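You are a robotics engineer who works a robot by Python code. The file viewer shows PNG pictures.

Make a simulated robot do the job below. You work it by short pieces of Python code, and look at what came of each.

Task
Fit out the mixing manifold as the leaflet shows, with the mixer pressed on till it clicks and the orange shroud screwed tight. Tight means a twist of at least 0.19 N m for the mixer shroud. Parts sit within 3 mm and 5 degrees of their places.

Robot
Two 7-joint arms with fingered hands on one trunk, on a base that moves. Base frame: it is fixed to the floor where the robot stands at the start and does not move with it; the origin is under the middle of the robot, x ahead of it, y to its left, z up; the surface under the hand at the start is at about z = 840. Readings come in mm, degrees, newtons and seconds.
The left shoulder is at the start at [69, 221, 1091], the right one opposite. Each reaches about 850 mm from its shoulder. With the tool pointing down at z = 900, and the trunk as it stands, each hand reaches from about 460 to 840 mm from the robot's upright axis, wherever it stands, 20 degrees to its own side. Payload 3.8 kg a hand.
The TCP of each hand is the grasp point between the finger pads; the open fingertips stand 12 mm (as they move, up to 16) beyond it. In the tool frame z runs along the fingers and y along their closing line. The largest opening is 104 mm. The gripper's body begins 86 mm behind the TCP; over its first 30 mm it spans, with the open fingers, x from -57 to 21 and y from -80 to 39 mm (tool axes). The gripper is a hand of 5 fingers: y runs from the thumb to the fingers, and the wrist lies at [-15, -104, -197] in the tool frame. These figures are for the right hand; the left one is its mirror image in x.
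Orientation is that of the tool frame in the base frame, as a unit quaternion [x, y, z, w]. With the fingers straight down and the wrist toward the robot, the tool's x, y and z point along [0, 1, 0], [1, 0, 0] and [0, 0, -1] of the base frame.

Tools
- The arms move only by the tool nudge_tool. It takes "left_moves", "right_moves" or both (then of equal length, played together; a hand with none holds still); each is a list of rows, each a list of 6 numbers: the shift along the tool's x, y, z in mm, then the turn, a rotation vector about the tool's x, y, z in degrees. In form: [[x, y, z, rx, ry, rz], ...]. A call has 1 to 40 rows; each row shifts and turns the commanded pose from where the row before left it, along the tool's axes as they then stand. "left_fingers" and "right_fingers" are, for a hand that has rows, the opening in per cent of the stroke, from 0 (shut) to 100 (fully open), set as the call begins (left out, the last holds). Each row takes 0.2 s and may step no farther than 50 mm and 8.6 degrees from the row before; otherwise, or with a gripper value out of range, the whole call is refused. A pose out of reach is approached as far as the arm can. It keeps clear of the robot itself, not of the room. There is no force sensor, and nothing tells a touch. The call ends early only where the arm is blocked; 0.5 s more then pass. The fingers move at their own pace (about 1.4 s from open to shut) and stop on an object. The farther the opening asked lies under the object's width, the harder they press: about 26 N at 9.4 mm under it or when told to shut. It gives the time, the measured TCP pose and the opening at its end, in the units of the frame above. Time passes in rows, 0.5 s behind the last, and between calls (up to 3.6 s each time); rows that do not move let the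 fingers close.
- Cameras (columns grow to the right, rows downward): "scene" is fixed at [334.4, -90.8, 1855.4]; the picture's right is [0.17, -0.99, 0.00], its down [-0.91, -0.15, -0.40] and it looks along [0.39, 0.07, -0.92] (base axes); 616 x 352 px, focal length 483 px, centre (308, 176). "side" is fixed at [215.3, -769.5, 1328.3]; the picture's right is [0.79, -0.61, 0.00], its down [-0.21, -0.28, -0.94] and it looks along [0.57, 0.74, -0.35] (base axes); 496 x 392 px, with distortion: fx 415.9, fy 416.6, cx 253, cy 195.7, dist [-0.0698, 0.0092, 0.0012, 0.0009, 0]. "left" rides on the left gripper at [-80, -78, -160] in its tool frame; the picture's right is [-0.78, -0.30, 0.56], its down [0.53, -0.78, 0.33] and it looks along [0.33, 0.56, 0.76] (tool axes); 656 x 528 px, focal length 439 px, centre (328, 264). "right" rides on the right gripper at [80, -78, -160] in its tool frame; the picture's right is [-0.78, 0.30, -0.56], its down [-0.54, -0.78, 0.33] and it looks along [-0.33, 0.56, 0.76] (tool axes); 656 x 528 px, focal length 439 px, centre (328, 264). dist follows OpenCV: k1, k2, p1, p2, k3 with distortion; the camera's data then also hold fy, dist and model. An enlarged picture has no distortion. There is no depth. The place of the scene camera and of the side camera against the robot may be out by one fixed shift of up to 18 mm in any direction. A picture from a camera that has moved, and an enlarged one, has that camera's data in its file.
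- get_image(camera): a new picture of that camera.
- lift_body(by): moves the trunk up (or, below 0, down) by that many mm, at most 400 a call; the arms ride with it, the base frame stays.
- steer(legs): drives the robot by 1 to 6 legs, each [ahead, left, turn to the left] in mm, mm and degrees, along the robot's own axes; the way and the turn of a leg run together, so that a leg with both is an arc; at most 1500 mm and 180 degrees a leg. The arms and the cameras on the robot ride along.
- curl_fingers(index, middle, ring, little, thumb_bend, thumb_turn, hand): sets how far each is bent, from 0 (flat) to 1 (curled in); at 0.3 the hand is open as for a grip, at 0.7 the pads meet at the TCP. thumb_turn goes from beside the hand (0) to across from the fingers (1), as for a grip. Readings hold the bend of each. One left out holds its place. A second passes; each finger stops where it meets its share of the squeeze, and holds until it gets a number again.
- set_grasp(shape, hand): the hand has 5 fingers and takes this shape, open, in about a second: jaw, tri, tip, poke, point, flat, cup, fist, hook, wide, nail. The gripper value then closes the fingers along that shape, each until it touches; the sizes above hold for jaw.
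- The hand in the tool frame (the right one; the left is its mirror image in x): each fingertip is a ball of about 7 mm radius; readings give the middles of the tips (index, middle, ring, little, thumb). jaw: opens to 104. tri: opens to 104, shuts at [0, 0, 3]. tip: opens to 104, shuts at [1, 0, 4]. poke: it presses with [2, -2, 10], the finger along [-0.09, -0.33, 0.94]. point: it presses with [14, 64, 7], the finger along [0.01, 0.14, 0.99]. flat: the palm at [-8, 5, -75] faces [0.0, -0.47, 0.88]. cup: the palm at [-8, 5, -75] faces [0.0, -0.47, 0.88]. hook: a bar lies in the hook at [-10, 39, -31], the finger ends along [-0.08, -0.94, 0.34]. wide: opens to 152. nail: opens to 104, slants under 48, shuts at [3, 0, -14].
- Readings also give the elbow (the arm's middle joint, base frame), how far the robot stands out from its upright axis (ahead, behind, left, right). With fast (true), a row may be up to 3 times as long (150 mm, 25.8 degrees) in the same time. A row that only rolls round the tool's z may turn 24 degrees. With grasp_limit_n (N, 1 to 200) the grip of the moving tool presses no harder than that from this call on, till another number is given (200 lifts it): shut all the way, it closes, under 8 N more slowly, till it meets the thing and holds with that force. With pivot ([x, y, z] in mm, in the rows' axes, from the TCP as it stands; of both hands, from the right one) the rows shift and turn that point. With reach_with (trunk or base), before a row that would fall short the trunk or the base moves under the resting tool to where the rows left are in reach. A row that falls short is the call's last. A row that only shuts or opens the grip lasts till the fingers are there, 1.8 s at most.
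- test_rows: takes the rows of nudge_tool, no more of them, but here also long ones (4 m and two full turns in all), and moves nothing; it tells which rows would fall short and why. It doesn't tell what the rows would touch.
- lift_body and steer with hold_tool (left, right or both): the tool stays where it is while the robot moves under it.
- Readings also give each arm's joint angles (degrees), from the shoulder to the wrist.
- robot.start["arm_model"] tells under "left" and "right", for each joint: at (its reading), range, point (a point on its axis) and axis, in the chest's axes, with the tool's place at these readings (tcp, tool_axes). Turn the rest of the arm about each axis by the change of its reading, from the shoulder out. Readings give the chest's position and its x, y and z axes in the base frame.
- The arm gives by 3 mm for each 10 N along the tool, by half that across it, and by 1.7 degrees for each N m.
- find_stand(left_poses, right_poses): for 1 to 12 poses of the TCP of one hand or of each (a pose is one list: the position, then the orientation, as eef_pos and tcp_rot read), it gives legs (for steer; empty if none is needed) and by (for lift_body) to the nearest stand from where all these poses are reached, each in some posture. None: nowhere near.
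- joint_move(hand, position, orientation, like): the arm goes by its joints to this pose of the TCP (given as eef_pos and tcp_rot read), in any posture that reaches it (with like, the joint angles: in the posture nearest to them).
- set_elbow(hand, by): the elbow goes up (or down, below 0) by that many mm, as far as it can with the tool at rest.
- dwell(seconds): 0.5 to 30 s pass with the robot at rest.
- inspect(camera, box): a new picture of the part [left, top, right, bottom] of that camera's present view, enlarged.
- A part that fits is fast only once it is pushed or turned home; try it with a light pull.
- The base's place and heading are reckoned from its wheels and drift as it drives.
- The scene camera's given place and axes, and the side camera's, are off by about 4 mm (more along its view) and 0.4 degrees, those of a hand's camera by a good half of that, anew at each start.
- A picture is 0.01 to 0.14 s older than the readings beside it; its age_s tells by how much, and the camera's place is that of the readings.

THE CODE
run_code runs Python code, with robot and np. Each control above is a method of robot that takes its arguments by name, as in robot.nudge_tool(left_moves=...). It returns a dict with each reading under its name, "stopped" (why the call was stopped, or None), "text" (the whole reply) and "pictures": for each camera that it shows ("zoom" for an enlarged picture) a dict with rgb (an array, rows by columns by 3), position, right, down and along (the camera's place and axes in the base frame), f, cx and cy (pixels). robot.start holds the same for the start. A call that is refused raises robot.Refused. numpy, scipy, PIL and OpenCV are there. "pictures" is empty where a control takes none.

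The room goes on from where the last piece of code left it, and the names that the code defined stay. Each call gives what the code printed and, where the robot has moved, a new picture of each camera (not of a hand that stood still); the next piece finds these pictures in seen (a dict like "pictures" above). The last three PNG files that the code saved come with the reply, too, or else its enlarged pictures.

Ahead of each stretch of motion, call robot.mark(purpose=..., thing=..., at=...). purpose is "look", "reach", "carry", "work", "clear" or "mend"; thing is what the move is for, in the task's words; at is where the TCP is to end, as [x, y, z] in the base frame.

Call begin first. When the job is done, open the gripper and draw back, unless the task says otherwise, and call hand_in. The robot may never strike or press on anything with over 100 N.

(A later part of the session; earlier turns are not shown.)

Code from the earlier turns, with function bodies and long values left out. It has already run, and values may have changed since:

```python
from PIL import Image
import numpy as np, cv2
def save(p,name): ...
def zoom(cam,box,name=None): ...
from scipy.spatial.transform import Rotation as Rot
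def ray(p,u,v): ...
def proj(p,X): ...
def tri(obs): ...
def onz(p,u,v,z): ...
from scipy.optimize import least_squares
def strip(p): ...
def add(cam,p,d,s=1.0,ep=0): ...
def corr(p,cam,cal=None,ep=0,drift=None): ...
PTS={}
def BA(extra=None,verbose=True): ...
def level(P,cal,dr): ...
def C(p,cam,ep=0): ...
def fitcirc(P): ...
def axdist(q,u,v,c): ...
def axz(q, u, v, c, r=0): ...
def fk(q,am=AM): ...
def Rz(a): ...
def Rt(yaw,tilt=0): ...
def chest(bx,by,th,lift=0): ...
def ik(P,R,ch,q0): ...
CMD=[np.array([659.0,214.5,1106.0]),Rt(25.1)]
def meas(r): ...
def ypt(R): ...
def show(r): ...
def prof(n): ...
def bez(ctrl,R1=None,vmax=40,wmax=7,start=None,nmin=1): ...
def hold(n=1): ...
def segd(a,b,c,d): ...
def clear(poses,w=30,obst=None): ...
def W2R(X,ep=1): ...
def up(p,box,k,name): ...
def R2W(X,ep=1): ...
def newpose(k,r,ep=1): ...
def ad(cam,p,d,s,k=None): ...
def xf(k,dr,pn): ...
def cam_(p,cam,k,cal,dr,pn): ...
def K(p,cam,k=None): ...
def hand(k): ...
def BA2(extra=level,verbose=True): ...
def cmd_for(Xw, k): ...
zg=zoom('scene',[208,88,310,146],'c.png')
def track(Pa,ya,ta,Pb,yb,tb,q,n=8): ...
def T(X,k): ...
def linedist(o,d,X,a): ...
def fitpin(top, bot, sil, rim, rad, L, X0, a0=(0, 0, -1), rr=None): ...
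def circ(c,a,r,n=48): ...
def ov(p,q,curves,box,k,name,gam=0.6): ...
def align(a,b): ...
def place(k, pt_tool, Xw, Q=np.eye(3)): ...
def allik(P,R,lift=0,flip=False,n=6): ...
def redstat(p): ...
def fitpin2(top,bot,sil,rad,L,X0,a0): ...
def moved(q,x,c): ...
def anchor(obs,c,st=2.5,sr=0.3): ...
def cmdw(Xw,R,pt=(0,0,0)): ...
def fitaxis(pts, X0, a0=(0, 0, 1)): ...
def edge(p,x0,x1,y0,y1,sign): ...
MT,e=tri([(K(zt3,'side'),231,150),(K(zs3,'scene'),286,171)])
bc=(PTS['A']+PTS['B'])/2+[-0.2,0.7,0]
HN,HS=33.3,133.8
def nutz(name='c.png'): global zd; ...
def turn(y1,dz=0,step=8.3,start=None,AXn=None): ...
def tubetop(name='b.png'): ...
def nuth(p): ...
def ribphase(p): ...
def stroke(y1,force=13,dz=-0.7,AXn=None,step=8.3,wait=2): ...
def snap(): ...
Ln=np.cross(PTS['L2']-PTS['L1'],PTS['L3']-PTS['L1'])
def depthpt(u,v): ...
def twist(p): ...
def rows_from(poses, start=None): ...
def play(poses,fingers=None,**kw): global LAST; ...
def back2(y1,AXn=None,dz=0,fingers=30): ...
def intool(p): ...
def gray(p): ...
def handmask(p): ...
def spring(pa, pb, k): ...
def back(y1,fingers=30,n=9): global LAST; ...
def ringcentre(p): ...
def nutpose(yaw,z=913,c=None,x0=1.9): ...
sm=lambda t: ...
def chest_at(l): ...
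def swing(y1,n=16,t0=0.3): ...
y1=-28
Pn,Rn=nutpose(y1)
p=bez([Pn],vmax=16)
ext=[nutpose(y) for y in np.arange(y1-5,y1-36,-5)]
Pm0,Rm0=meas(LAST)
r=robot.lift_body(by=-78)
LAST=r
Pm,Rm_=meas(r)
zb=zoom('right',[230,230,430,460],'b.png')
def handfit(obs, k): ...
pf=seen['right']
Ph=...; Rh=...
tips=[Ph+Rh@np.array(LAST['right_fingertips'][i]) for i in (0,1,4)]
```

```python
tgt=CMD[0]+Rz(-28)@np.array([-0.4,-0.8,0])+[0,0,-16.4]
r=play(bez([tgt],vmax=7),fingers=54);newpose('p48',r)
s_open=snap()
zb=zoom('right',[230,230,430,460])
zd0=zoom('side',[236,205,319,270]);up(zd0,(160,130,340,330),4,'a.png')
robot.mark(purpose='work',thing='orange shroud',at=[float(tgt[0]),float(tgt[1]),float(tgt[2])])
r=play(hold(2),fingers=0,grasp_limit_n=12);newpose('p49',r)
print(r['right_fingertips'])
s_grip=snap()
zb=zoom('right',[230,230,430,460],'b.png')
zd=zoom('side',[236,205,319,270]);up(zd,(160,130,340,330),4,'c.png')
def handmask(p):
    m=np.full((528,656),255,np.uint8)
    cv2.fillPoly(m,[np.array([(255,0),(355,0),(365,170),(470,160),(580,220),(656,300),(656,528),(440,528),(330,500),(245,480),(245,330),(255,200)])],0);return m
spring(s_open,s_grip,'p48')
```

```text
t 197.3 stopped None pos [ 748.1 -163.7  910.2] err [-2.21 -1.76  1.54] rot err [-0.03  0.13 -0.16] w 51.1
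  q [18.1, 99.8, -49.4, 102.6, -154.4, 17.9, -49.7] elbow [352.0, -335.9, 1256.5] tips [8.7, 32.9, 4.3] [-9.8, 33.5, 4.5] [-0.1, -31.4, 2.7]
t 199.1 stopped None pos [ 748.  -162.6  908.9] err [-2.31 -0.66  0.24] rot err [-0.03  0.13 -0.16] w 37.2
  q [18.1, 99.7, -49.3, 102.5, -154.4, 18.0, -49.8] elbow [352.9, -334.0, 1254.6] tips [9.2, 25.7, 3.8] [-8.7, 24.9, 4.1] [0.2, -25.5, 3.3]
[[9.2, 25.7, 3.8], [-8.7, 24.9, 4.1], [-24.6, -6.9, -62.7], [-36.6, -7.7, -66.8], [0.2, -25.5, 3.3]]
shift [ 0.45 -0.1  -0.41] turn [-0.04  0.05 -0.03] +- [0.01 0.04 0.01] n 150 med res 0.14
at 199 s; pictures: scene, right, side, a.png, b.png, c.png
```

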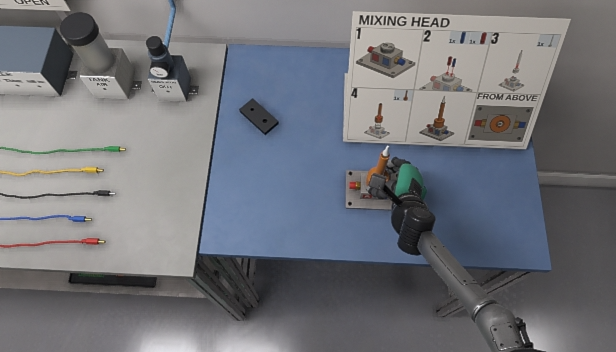

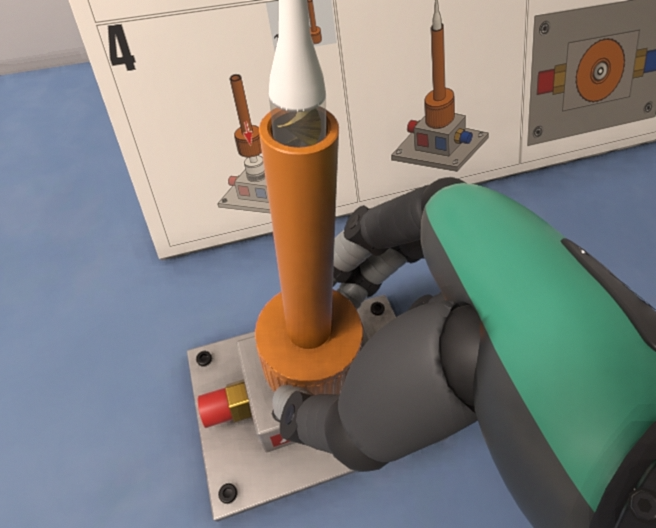

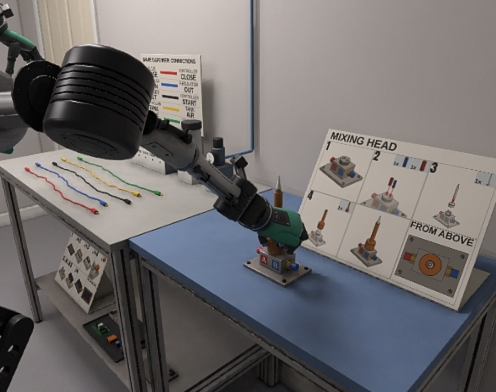

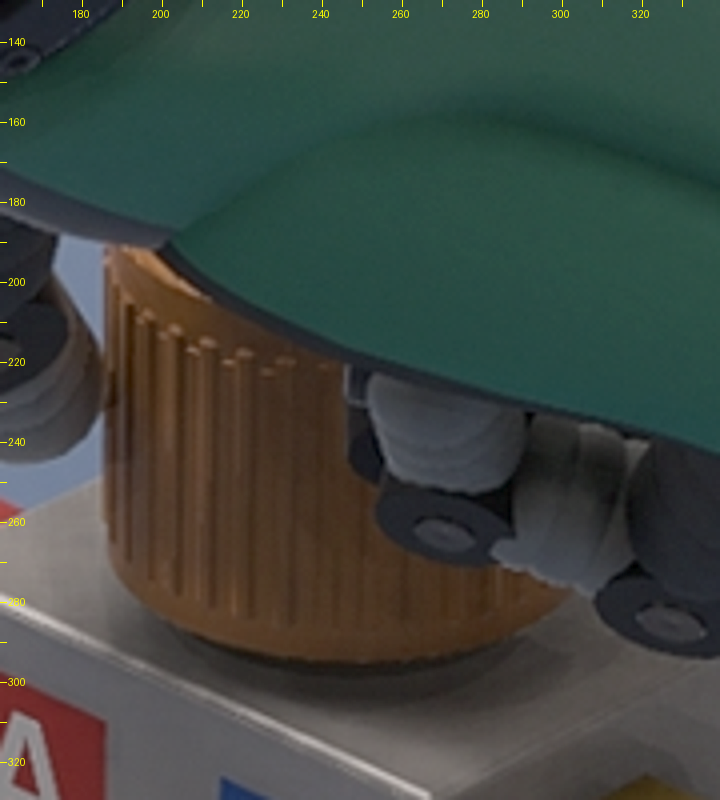

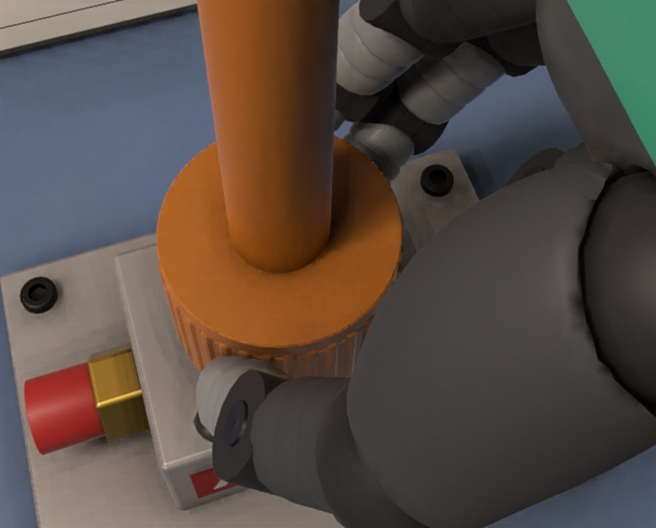

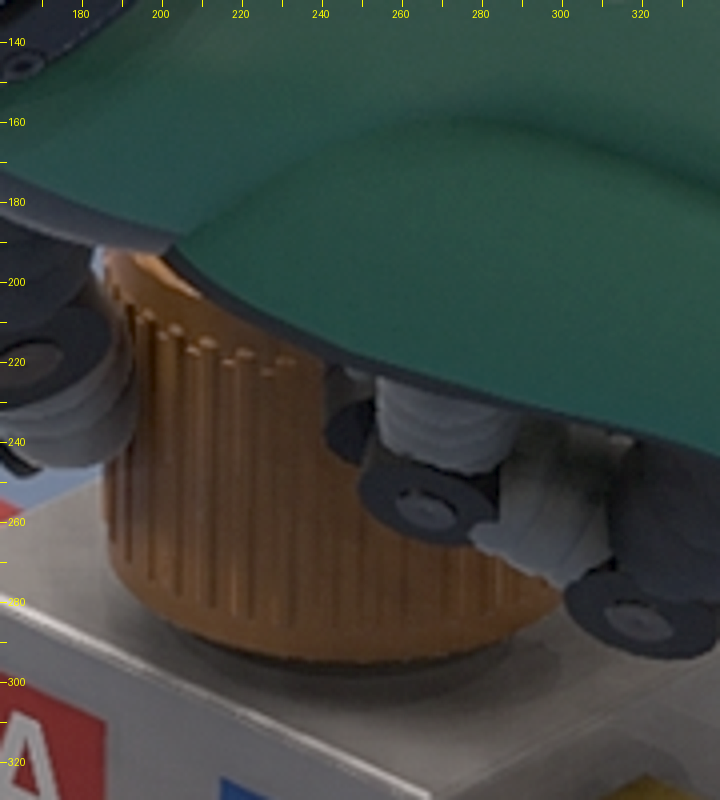

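```python
def ribphase2(p):
    g=np.asarray(p['rgb']).astype(float)[...,0]
    xs=np.arange(198,246);th=np.degrees(np.arcsin((xs-246.6)/61.0));v=np.array([g[int(268-26*(1-np.cos(np.radians(t)))):int(284-26*(1-np.cos(np.radians(t)))),x].mean() for x,t in zip(xs,th)])
    v=(v-np.polyval(np.polyfit(th,v,3),th))*np.hanning(len(v))
    return round(float(np.degrees(np.angle((v*np.exp(-1j*np.radians(th*36))).sum()))/36)%10,2)
NC=CMD[0]+[0.34,1.82,0];NP=[0]
def nutturn(d,n=4,**kw):
    P0,Ra=CMD[0].copy(),CMD[1].copy()
    path=[(NC+Rz(-d*u)@(P0-NC),Rz(-d*u)@Ra) for u in prof(n)]
    t=robot.test_rows(right_moves=rows_from(path))['text'];assert t.startswith('every row'),t
    return play(path,**kw)
ph=[ribphase2(zd0),ribphase2(zd)];print(ph)
s_prev=s_grip;kprev='p49'
r=nutturn(8);newpose('p50',r);s_now=snap()
def spring2(pa,pb,k,guess):
    # as spring, for larger turns: warp-free tracking with a first guess
    qa=K(pa,'right',k);ga,gb=gray(pa),gray(pb)
    f=cv2.goodFeaturesToTrack(ga,250,0.01,6,mask=handmask(pa)).reshape(-1,2);X=[];keep=[]
    e1=PTS['L2']-PTS['L1'];e2=PTS['L3']-PTS['L1']
    for i,(u,v) in enumerate(f):
        o,d=ray(qa,u,v);Y=o+d*((PTS['L1']-o)@Ln)/(d@Ln);ab=np.linalg.lstsq(np.c_[e1,e2],Y-PTS['L1'],rcond=None)[0]
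        if (Y-o)@d>0 and -0.01<ab[0]<1.01 and -0.01<ab[1]<0.99: X.append(Y);keep.append(i);continue
        Y=onz(qa,u,v,848)
        if 58<np.linalg.norm((Y-bc)[:2])<80: X.append(Y);keep.append(i)
    f=f[keep];X=np.array(X);c=np.array([bc[0],bc[1],910.]);x0=np.array([0,0,0,0,0,guess],float)
    g=proj(moved(qa,x0,c),X).astype(np.float32)
    f1,st,er=cv2.calcOpticalFlowPyrLK(ga,gb,f.reshape(-1,1,2).astype(np.float32),g.reshape(-1,1,2).copy(),winSize=(13,13),maxLevel=1,flags=cv2.OPTFLOW_USE_INITIAL_FLOW)
    f1=f1.reshape(-1,2);ii=np.clip(f1.round().astype(int),0,[655,527]);ok=(st.ravel()==1)&(handmask(pb)[ii[:,1],ii[:,0]]>0)&(f1.min(1)>8)&(f1[:,0]<648)
    s=least_squares(lambda x:(proj(moved(qa,x,c),X[ok])-f1[ok]).ravel(),x0,loss='soft_l1',f_scale=0.2)
    print('shift',s.x[:3],'turn',s.x[3:],'n',ok.sum(),'med res',np.median(np.abs(s.fun)).round(2));return s.x
spring2(s_prev,s_now,kprev,-8)
zd=zoom('side',[236,205,319,270]);up(zd,(160,130,340,330),4,'c.png');ph.append(ribphase2(zd));print(ph,r['right_fingertips'])
zb=zoom('right',[230,230,430,460],'b.png')
```

```text
[8.49, 8.41]
t 200.3 stopped None pos [ 747.3 -161.9  910.7] err [-2.79  0.01  2.1 ] rot err [-0.09  0.3   0.34] w 37.2
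  q [20.4, 98.8, -50.4, 105.7, -156.7, 27.6, -43.1] elbow [356.0, -337.0, 1250.1] tips [9.2, 25.7, 3.8] [-7.8, 26.0, 4.2] [-2.4, -26.2, 1.8]
shift [-0.11  0.74  0.88] turn [-0.07  0.36 -7.55] n 152 med res 0.28
[8.49, 8.41, 0.83] [[9.2, 25.7, 3.8], [-7.8, 26.0, 4.2], [-25.4, -5.0, -65.1], [-37.0, -4.9, -70.4], [-2.4, -26.2, 1.8]]
at 200 s; pictures: scene, right, side, c.png, b.png
```

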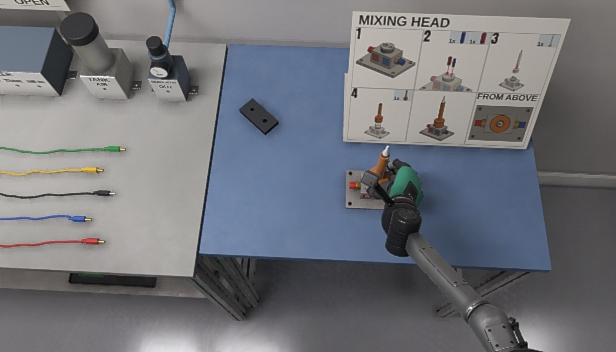

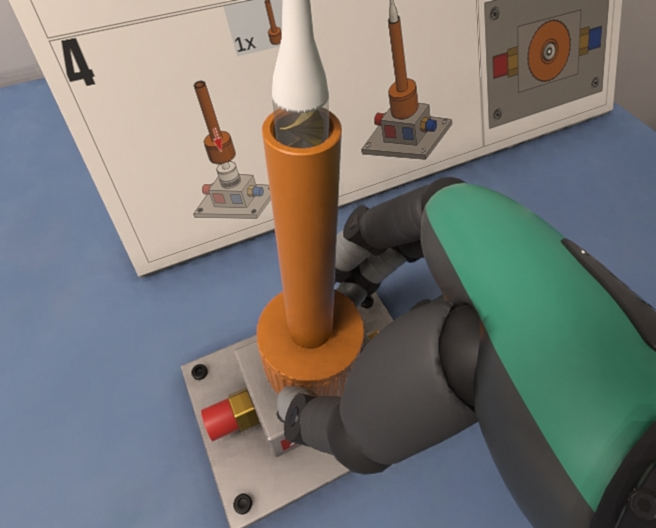

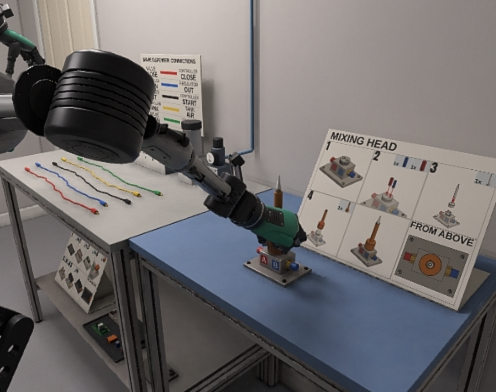

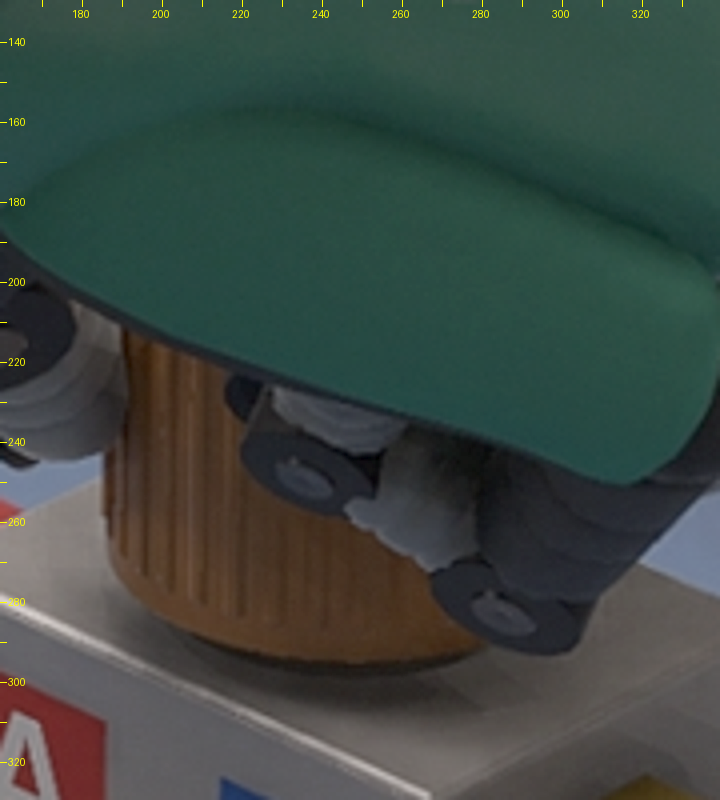

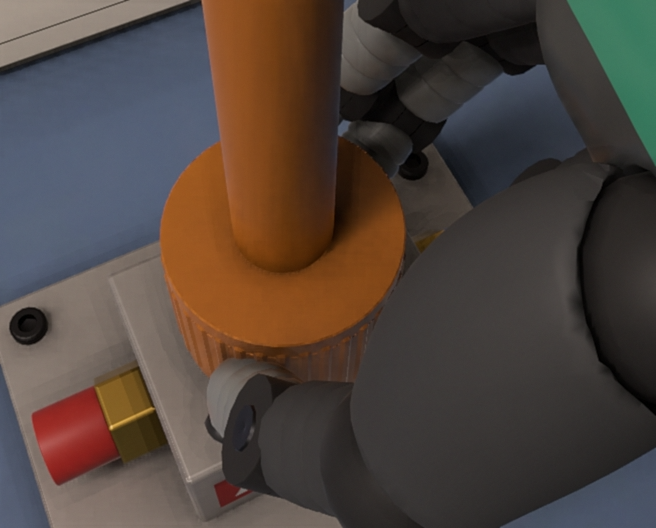

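```python
s_prev=s_now;kprev='p50'
r=nutturn(8);newpose('p51',r);s_now=snap()
spring2(s_prev,s_now,kprev,-8)
zd=zoom('side',[236,205,319,270]);up(zd,(160,130,340,330),4,'c.png');ph.append(ribphase2(zd));print(ph,r['right_fingertips'])
zb=zoom('right',[230,230,430,460],'b.png')
```

```text
t 201.4 stopped None pos [ 747.5 -163.   909.6] err [-2.39 -1.16  1.06] rot err [ 0.05 -0.03  0.37] w 36.9
  q [21.6, 96.9, -50.2, 108.2, -157.7, 37.8, -37.7] elbow [355.4, -335.7, 1241.1] tips [8.5, 24.4, 3.9] [-8.8, 24.6, 3.4] [-1.2, -26.3, 1.8]
shift [-0.52 -1.02  0.84] turn [-0.12  0.06 -7.56] n 147 med res 0.29
[8.49, 8.41, 0.83, 6.59] [[8.5, 24.4, 3.9], [-8.8, 24.6, 3.4], [-25.1, -3.6, -65.4], [-37.0, -4.9, -70.4], [-1.2, -26.3, 1.8]]
at 201 s; pictures: scene, right, side, c.png, b.png
```

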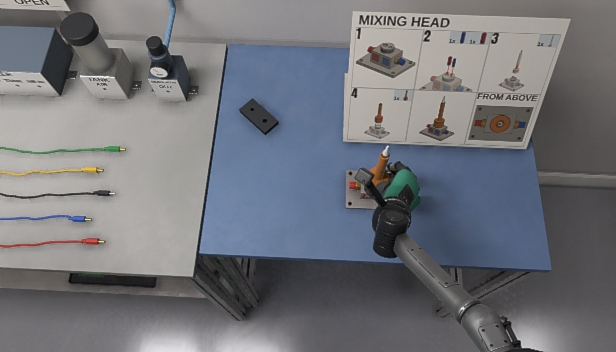

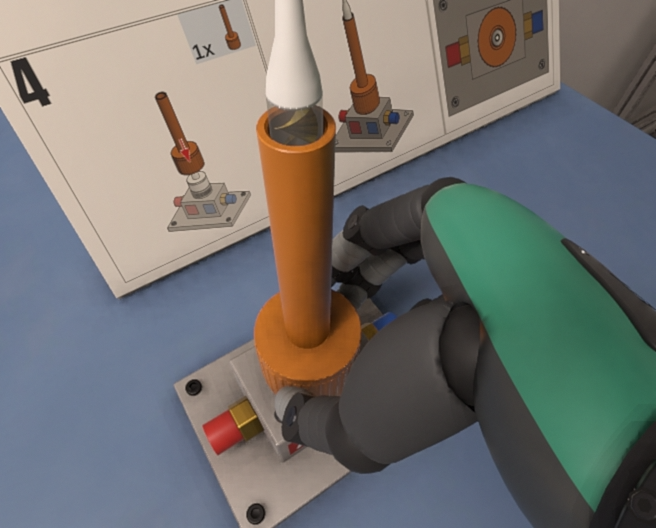

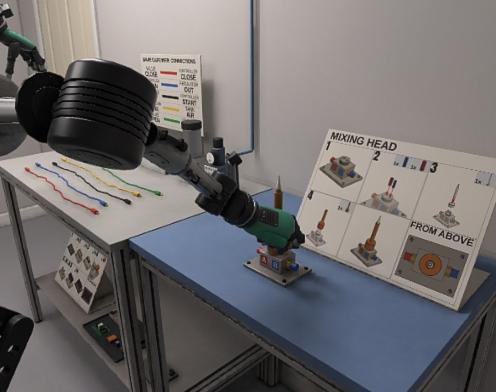

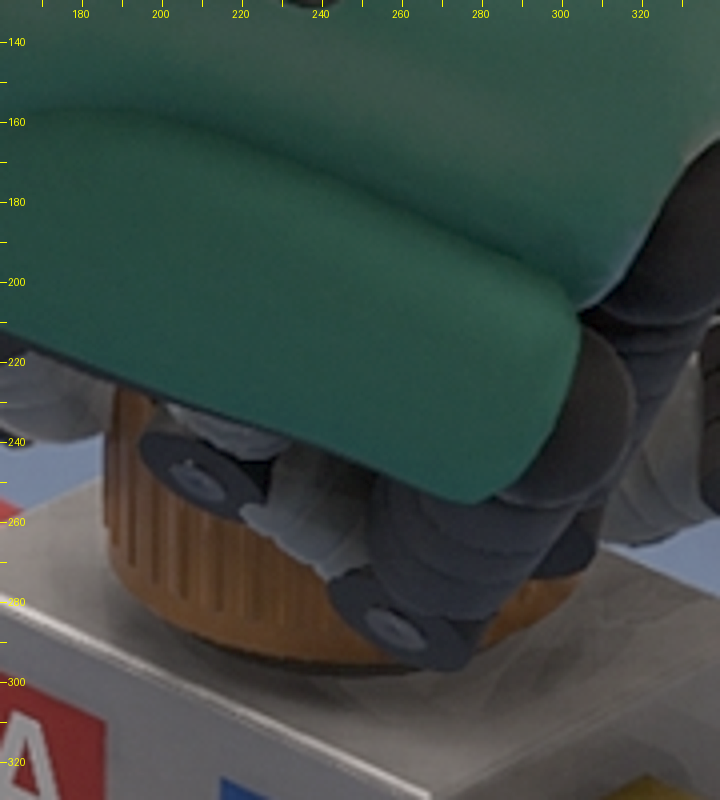

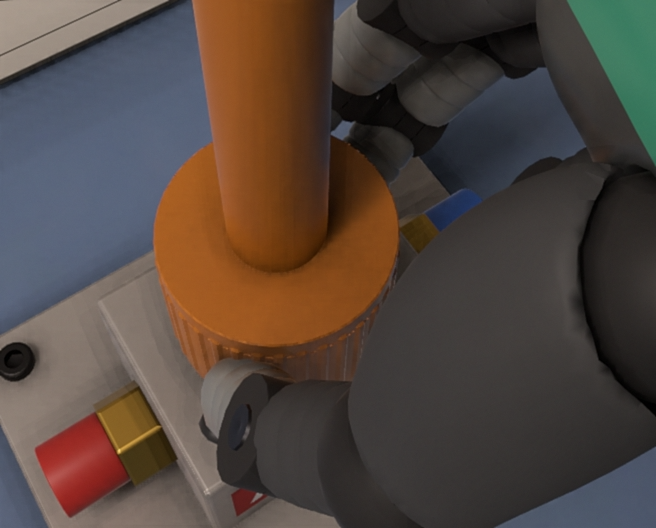

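```python
zb_prev=zb;s_prev=s_now;kprev='p51'
r=nutturn(8);newpose('p52',r);s_now=snap()
spring2(s_prev,s_now,kprev,-8)
zd=zoom('side',[236,205,319,270]);up(zd,(160,130,340,330),4,'c.png');print(r['right_fingertips'])
zb=zoom('right',[230,230,430,460],'b.png')
im=np.concatenate([np.asarray(z_['rgb'])[200:420,130:400] for z_ in (zb_prev,zb)],1).astype(np.uint8)
Image.fromarray((255*(im/255.)**0.7).astype(np.uint8)).resize((1350,550),Image.BICUBIC).save('a.png')
```

```text
t 202.4 stopped None pos [ 747.3 -162.7  910. ] err [-2.34 -0.91  1.43] rot err [-0.09  0.17  0.83] w 36.7
  q [22.4, 94.2, -48.8, 109.7, -156.7, 48.0, -35.0] elbow [363.7, -336.0, 1227.0] tips [8.5, 24.4, 3.9] [-10.7, 25.1, 3.8] [-2.6, -25.9, 3.4]
shift [-0.14 -0.03  0.32] turn [-0.09  0.25 -7.81] n 110 med res 0.26
[[8.5, 24.4, 3.9], [-10.7, 25.1, 3.8], [-25.1, -3.6, -65.4], [-37.0, -4.9, -70.4], [-2.6, -25.9, 3.4]]
at 202 s; pictures: scene, right, side, c.png, b.png, a.png
```

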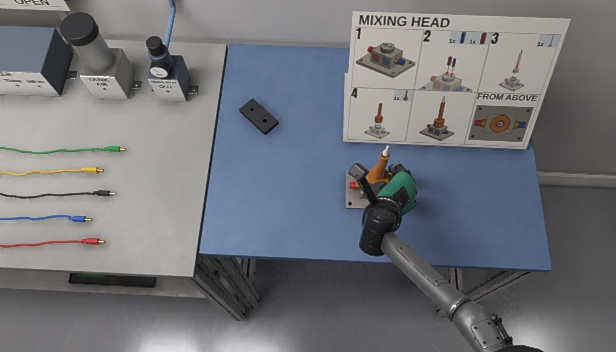

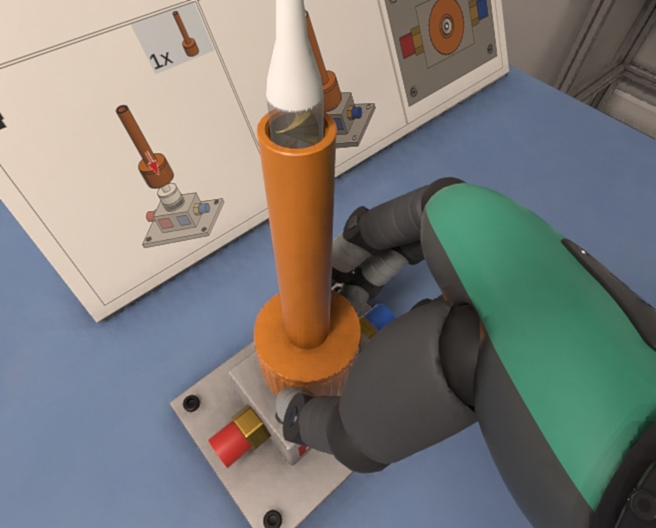

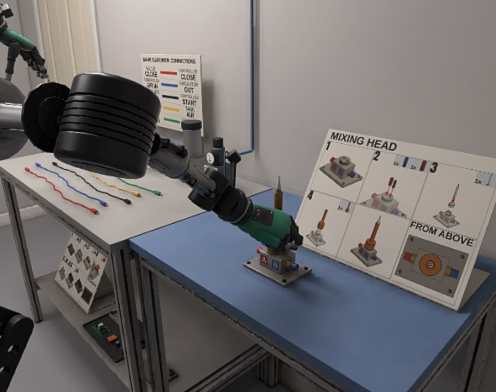

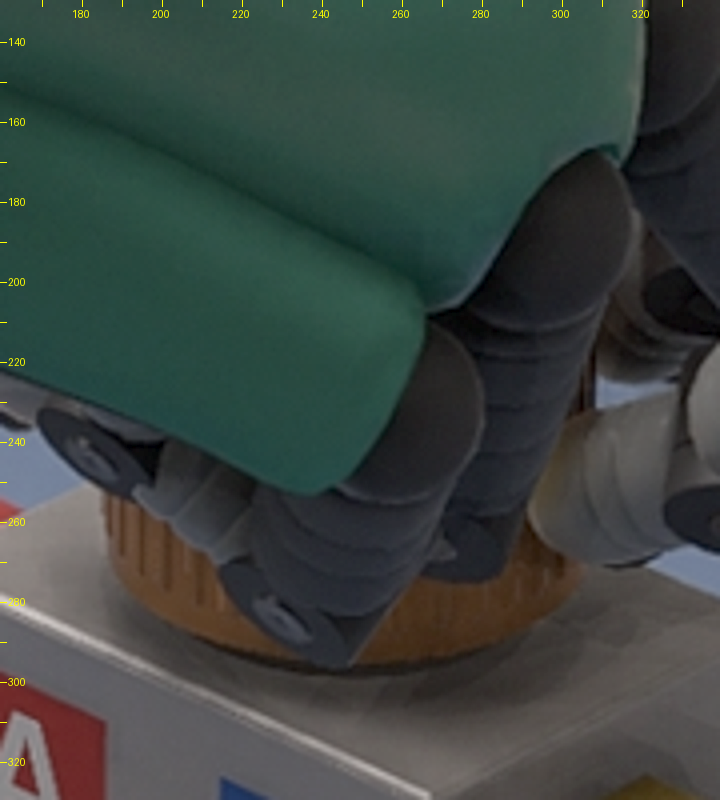

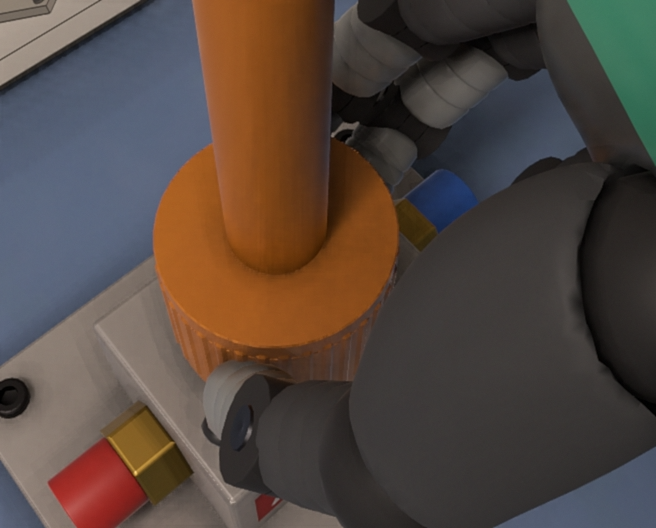

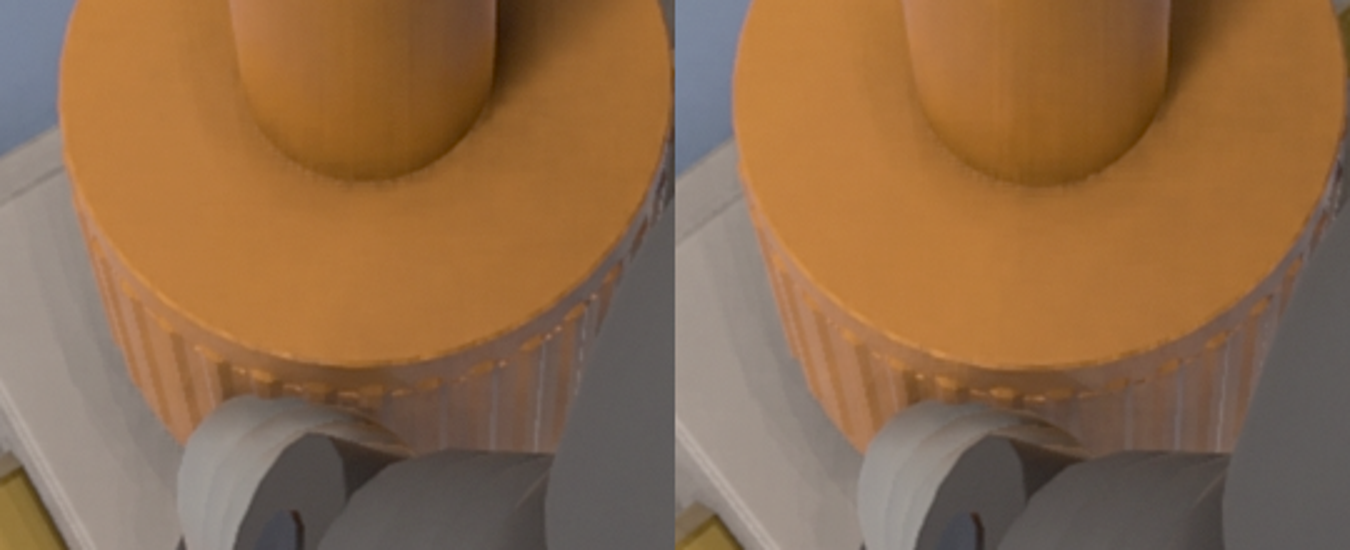

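```python
robot.mark(purpose='clear',thing='orange shroud',at=[660,-290,1060])
r=play(hold(1),fingers=75);newpose('p53',r)
s_free=snap();x=spring(s_now,s_free,'p52');print('twist by the arm\'s give: %.2f N m'%(-x[5]/1.7))
zd=zoom('side',[236,205,319,270]);up(zd,(160,130,340,330),4,'c.png')
print(r['right_fingertips'])
```

```text
t 203.9 stopped None pos [ 747.9 -162.8  909.6] err [-1.74 -1.01  1.03] rot err [-0.05  0.02  0.05] w 77.6
  q [22.5, 93.9, -48.7, 109.7, -156.7, 48.7, -34.8] elbow [362.6, -336.3, 1226.5] tips [7.7, 46.1, 3.3] [-9.3, 46.2, 4.2] [0.2, -47.5, 3.8]
shift [ 0.52 -0.06 -0.07] turn [-0.01  0.04 -0.96] +- [0.01 0.05 0.01] n 113 med res 0.1
twist by the arm's give: 0.56 N m
[[7.7, 46.1, 3.3], [-9.3, 46.2, 4.2], [-25.1, -7.3, -55.5], [-36.3, -7.6, -62.2], [0.2, -47.5, 3.8]]
at 204 s; pictures: scene, right, side, c.png
```

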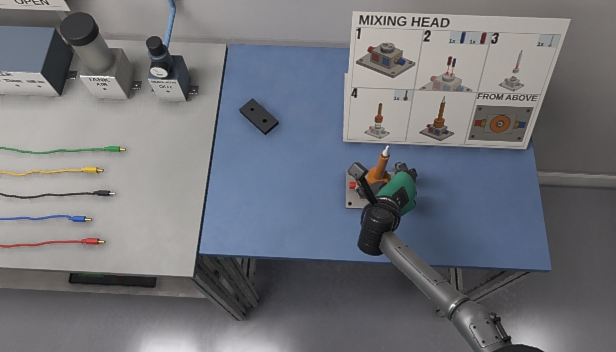

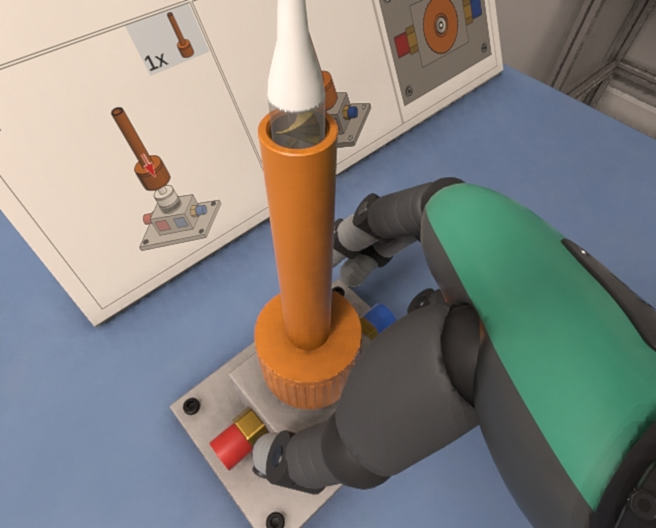

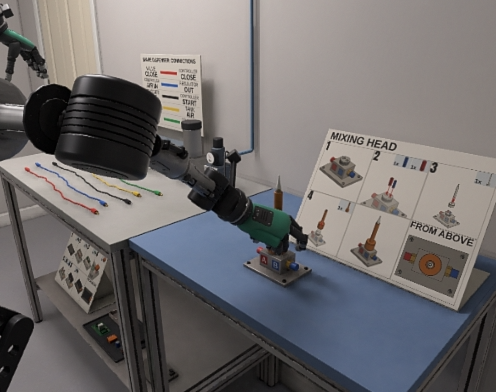

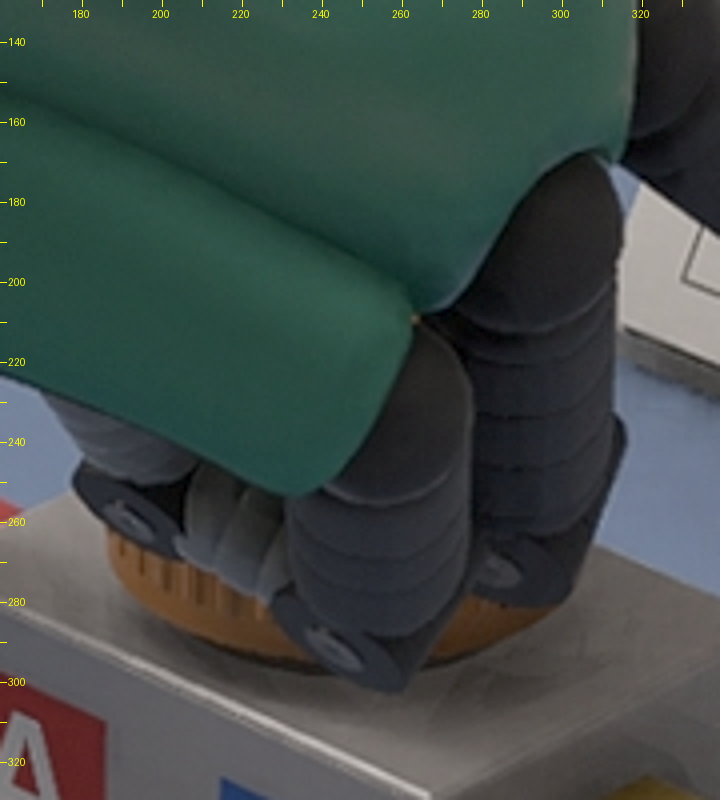

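```python
P0=CMD[0].copy();x0=Rz(-52)@np.array([0,1.,0])
end=P0-x0*105+[0,0,205]
path=bez([P0-x0*50+[0,0,55],P0-x0*95+[0,0,120],end],Rt(-40,22),vmax=34)
t=robot.test_rows(right_moves=rows_from(path))['text'];print(end,t.split('\n')[0])
assert t.startswith('every row')
robot.mark(purpose='clear',thing='orange shroud',at=[float(v) for v in end])
r=play(path)
nutz('c.png');print('nut',nuth(zd),ribphase(zd))
zw=zoom('side',[205,165,355,290],'a.png')
zs=zoom('scene',[200,90,440,228],'b.png')
zt3=zoom('side',[240,150,323,215]);up(zt3,(190,120,270,280),4,'d.png')
```

```text
[ 666.9  -226.43 1113.57] every row is in reach
t 206.4 stopped None pos [ 663.9 -227.2 1115.5] err [-3.05 -0.77  1.91] rot err [-0.06  0.09 -0.11] w 77.9
  q [37.6, 136.4, -47.0, 123.0, -96.8, 38.4, -87.9] elbow [227.4, -312.1, 1397.1] tips [7.7, 46.1, 3.3] [-9.3, 46.2, 4.2] [0.2, -47.5, 3.8]
nut -9.691 1.81
at 206 s; pictures: scene, right, side, a.png, b.png, d.png
```

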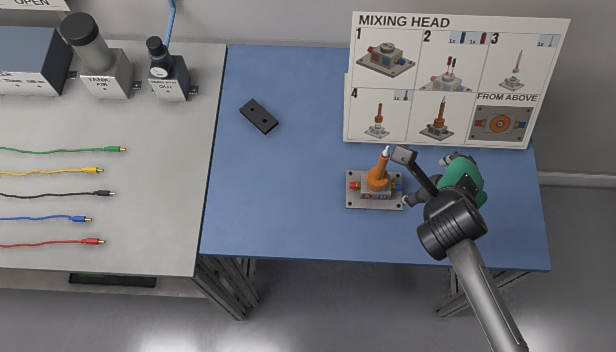

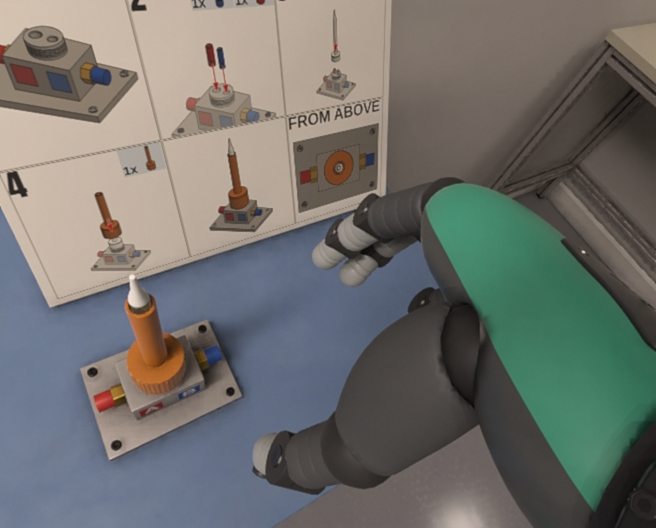

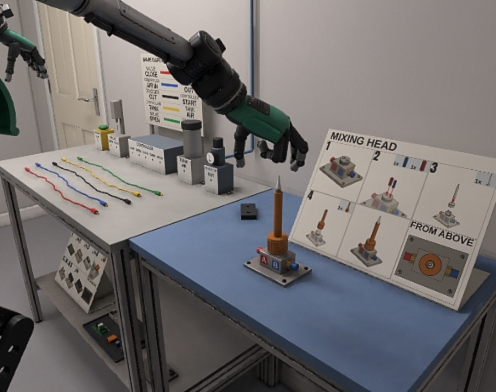

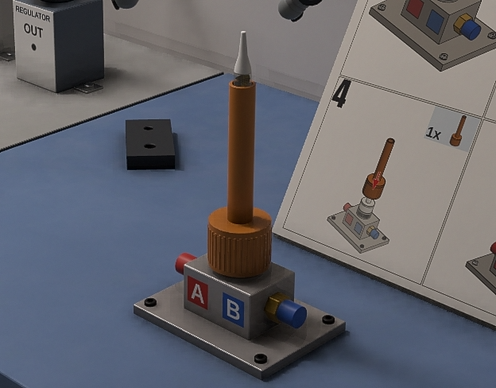

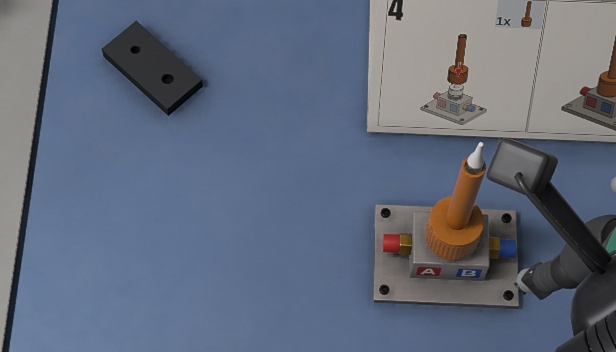

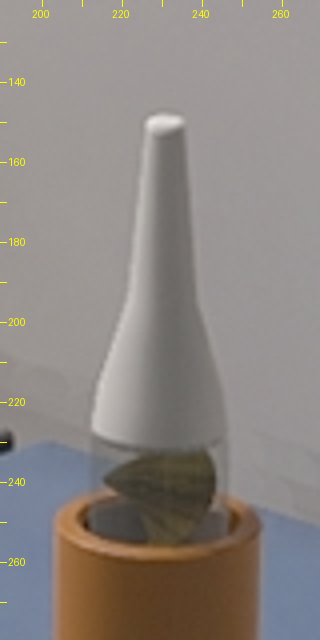

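```python
zl=zoom('right',[190,130,290,240],'a.png')
zh=zoom('scene',[208,88,310,146]);print('holder picture change',np.abs(zh['rgb'].astype(int)-zg['rgb'].astype(int)).mean().round(2))
zs3=zoom('scene',[360,130,420,164],'b.png')
zf_=zoom('right',[60,260,260,470],'c.png')
```

```text
holder picture change 2.36
at 206 s; pictures: a.png, b.png, c.png
```

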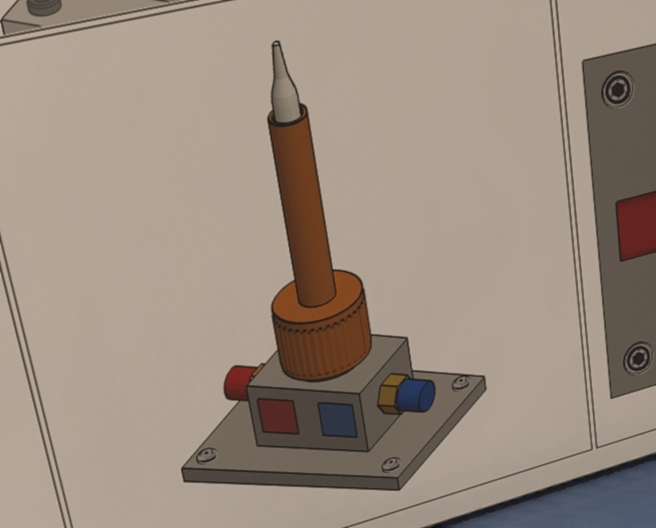

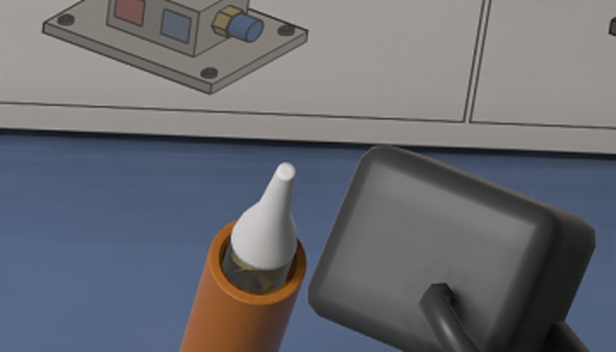

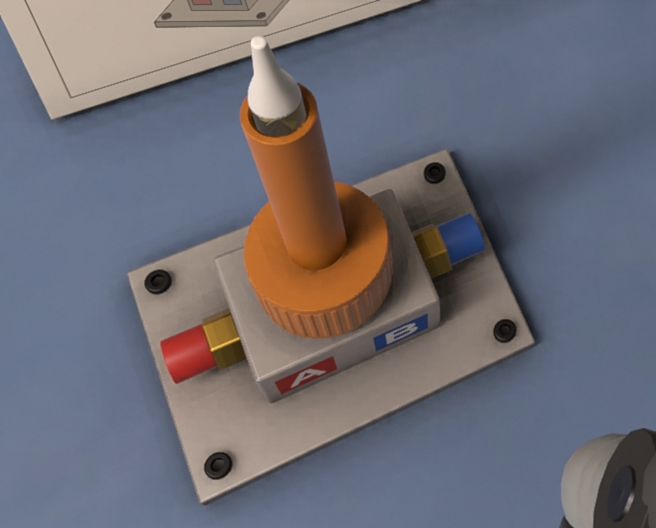

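Request:
hand_in()

```text
Handed in.
```

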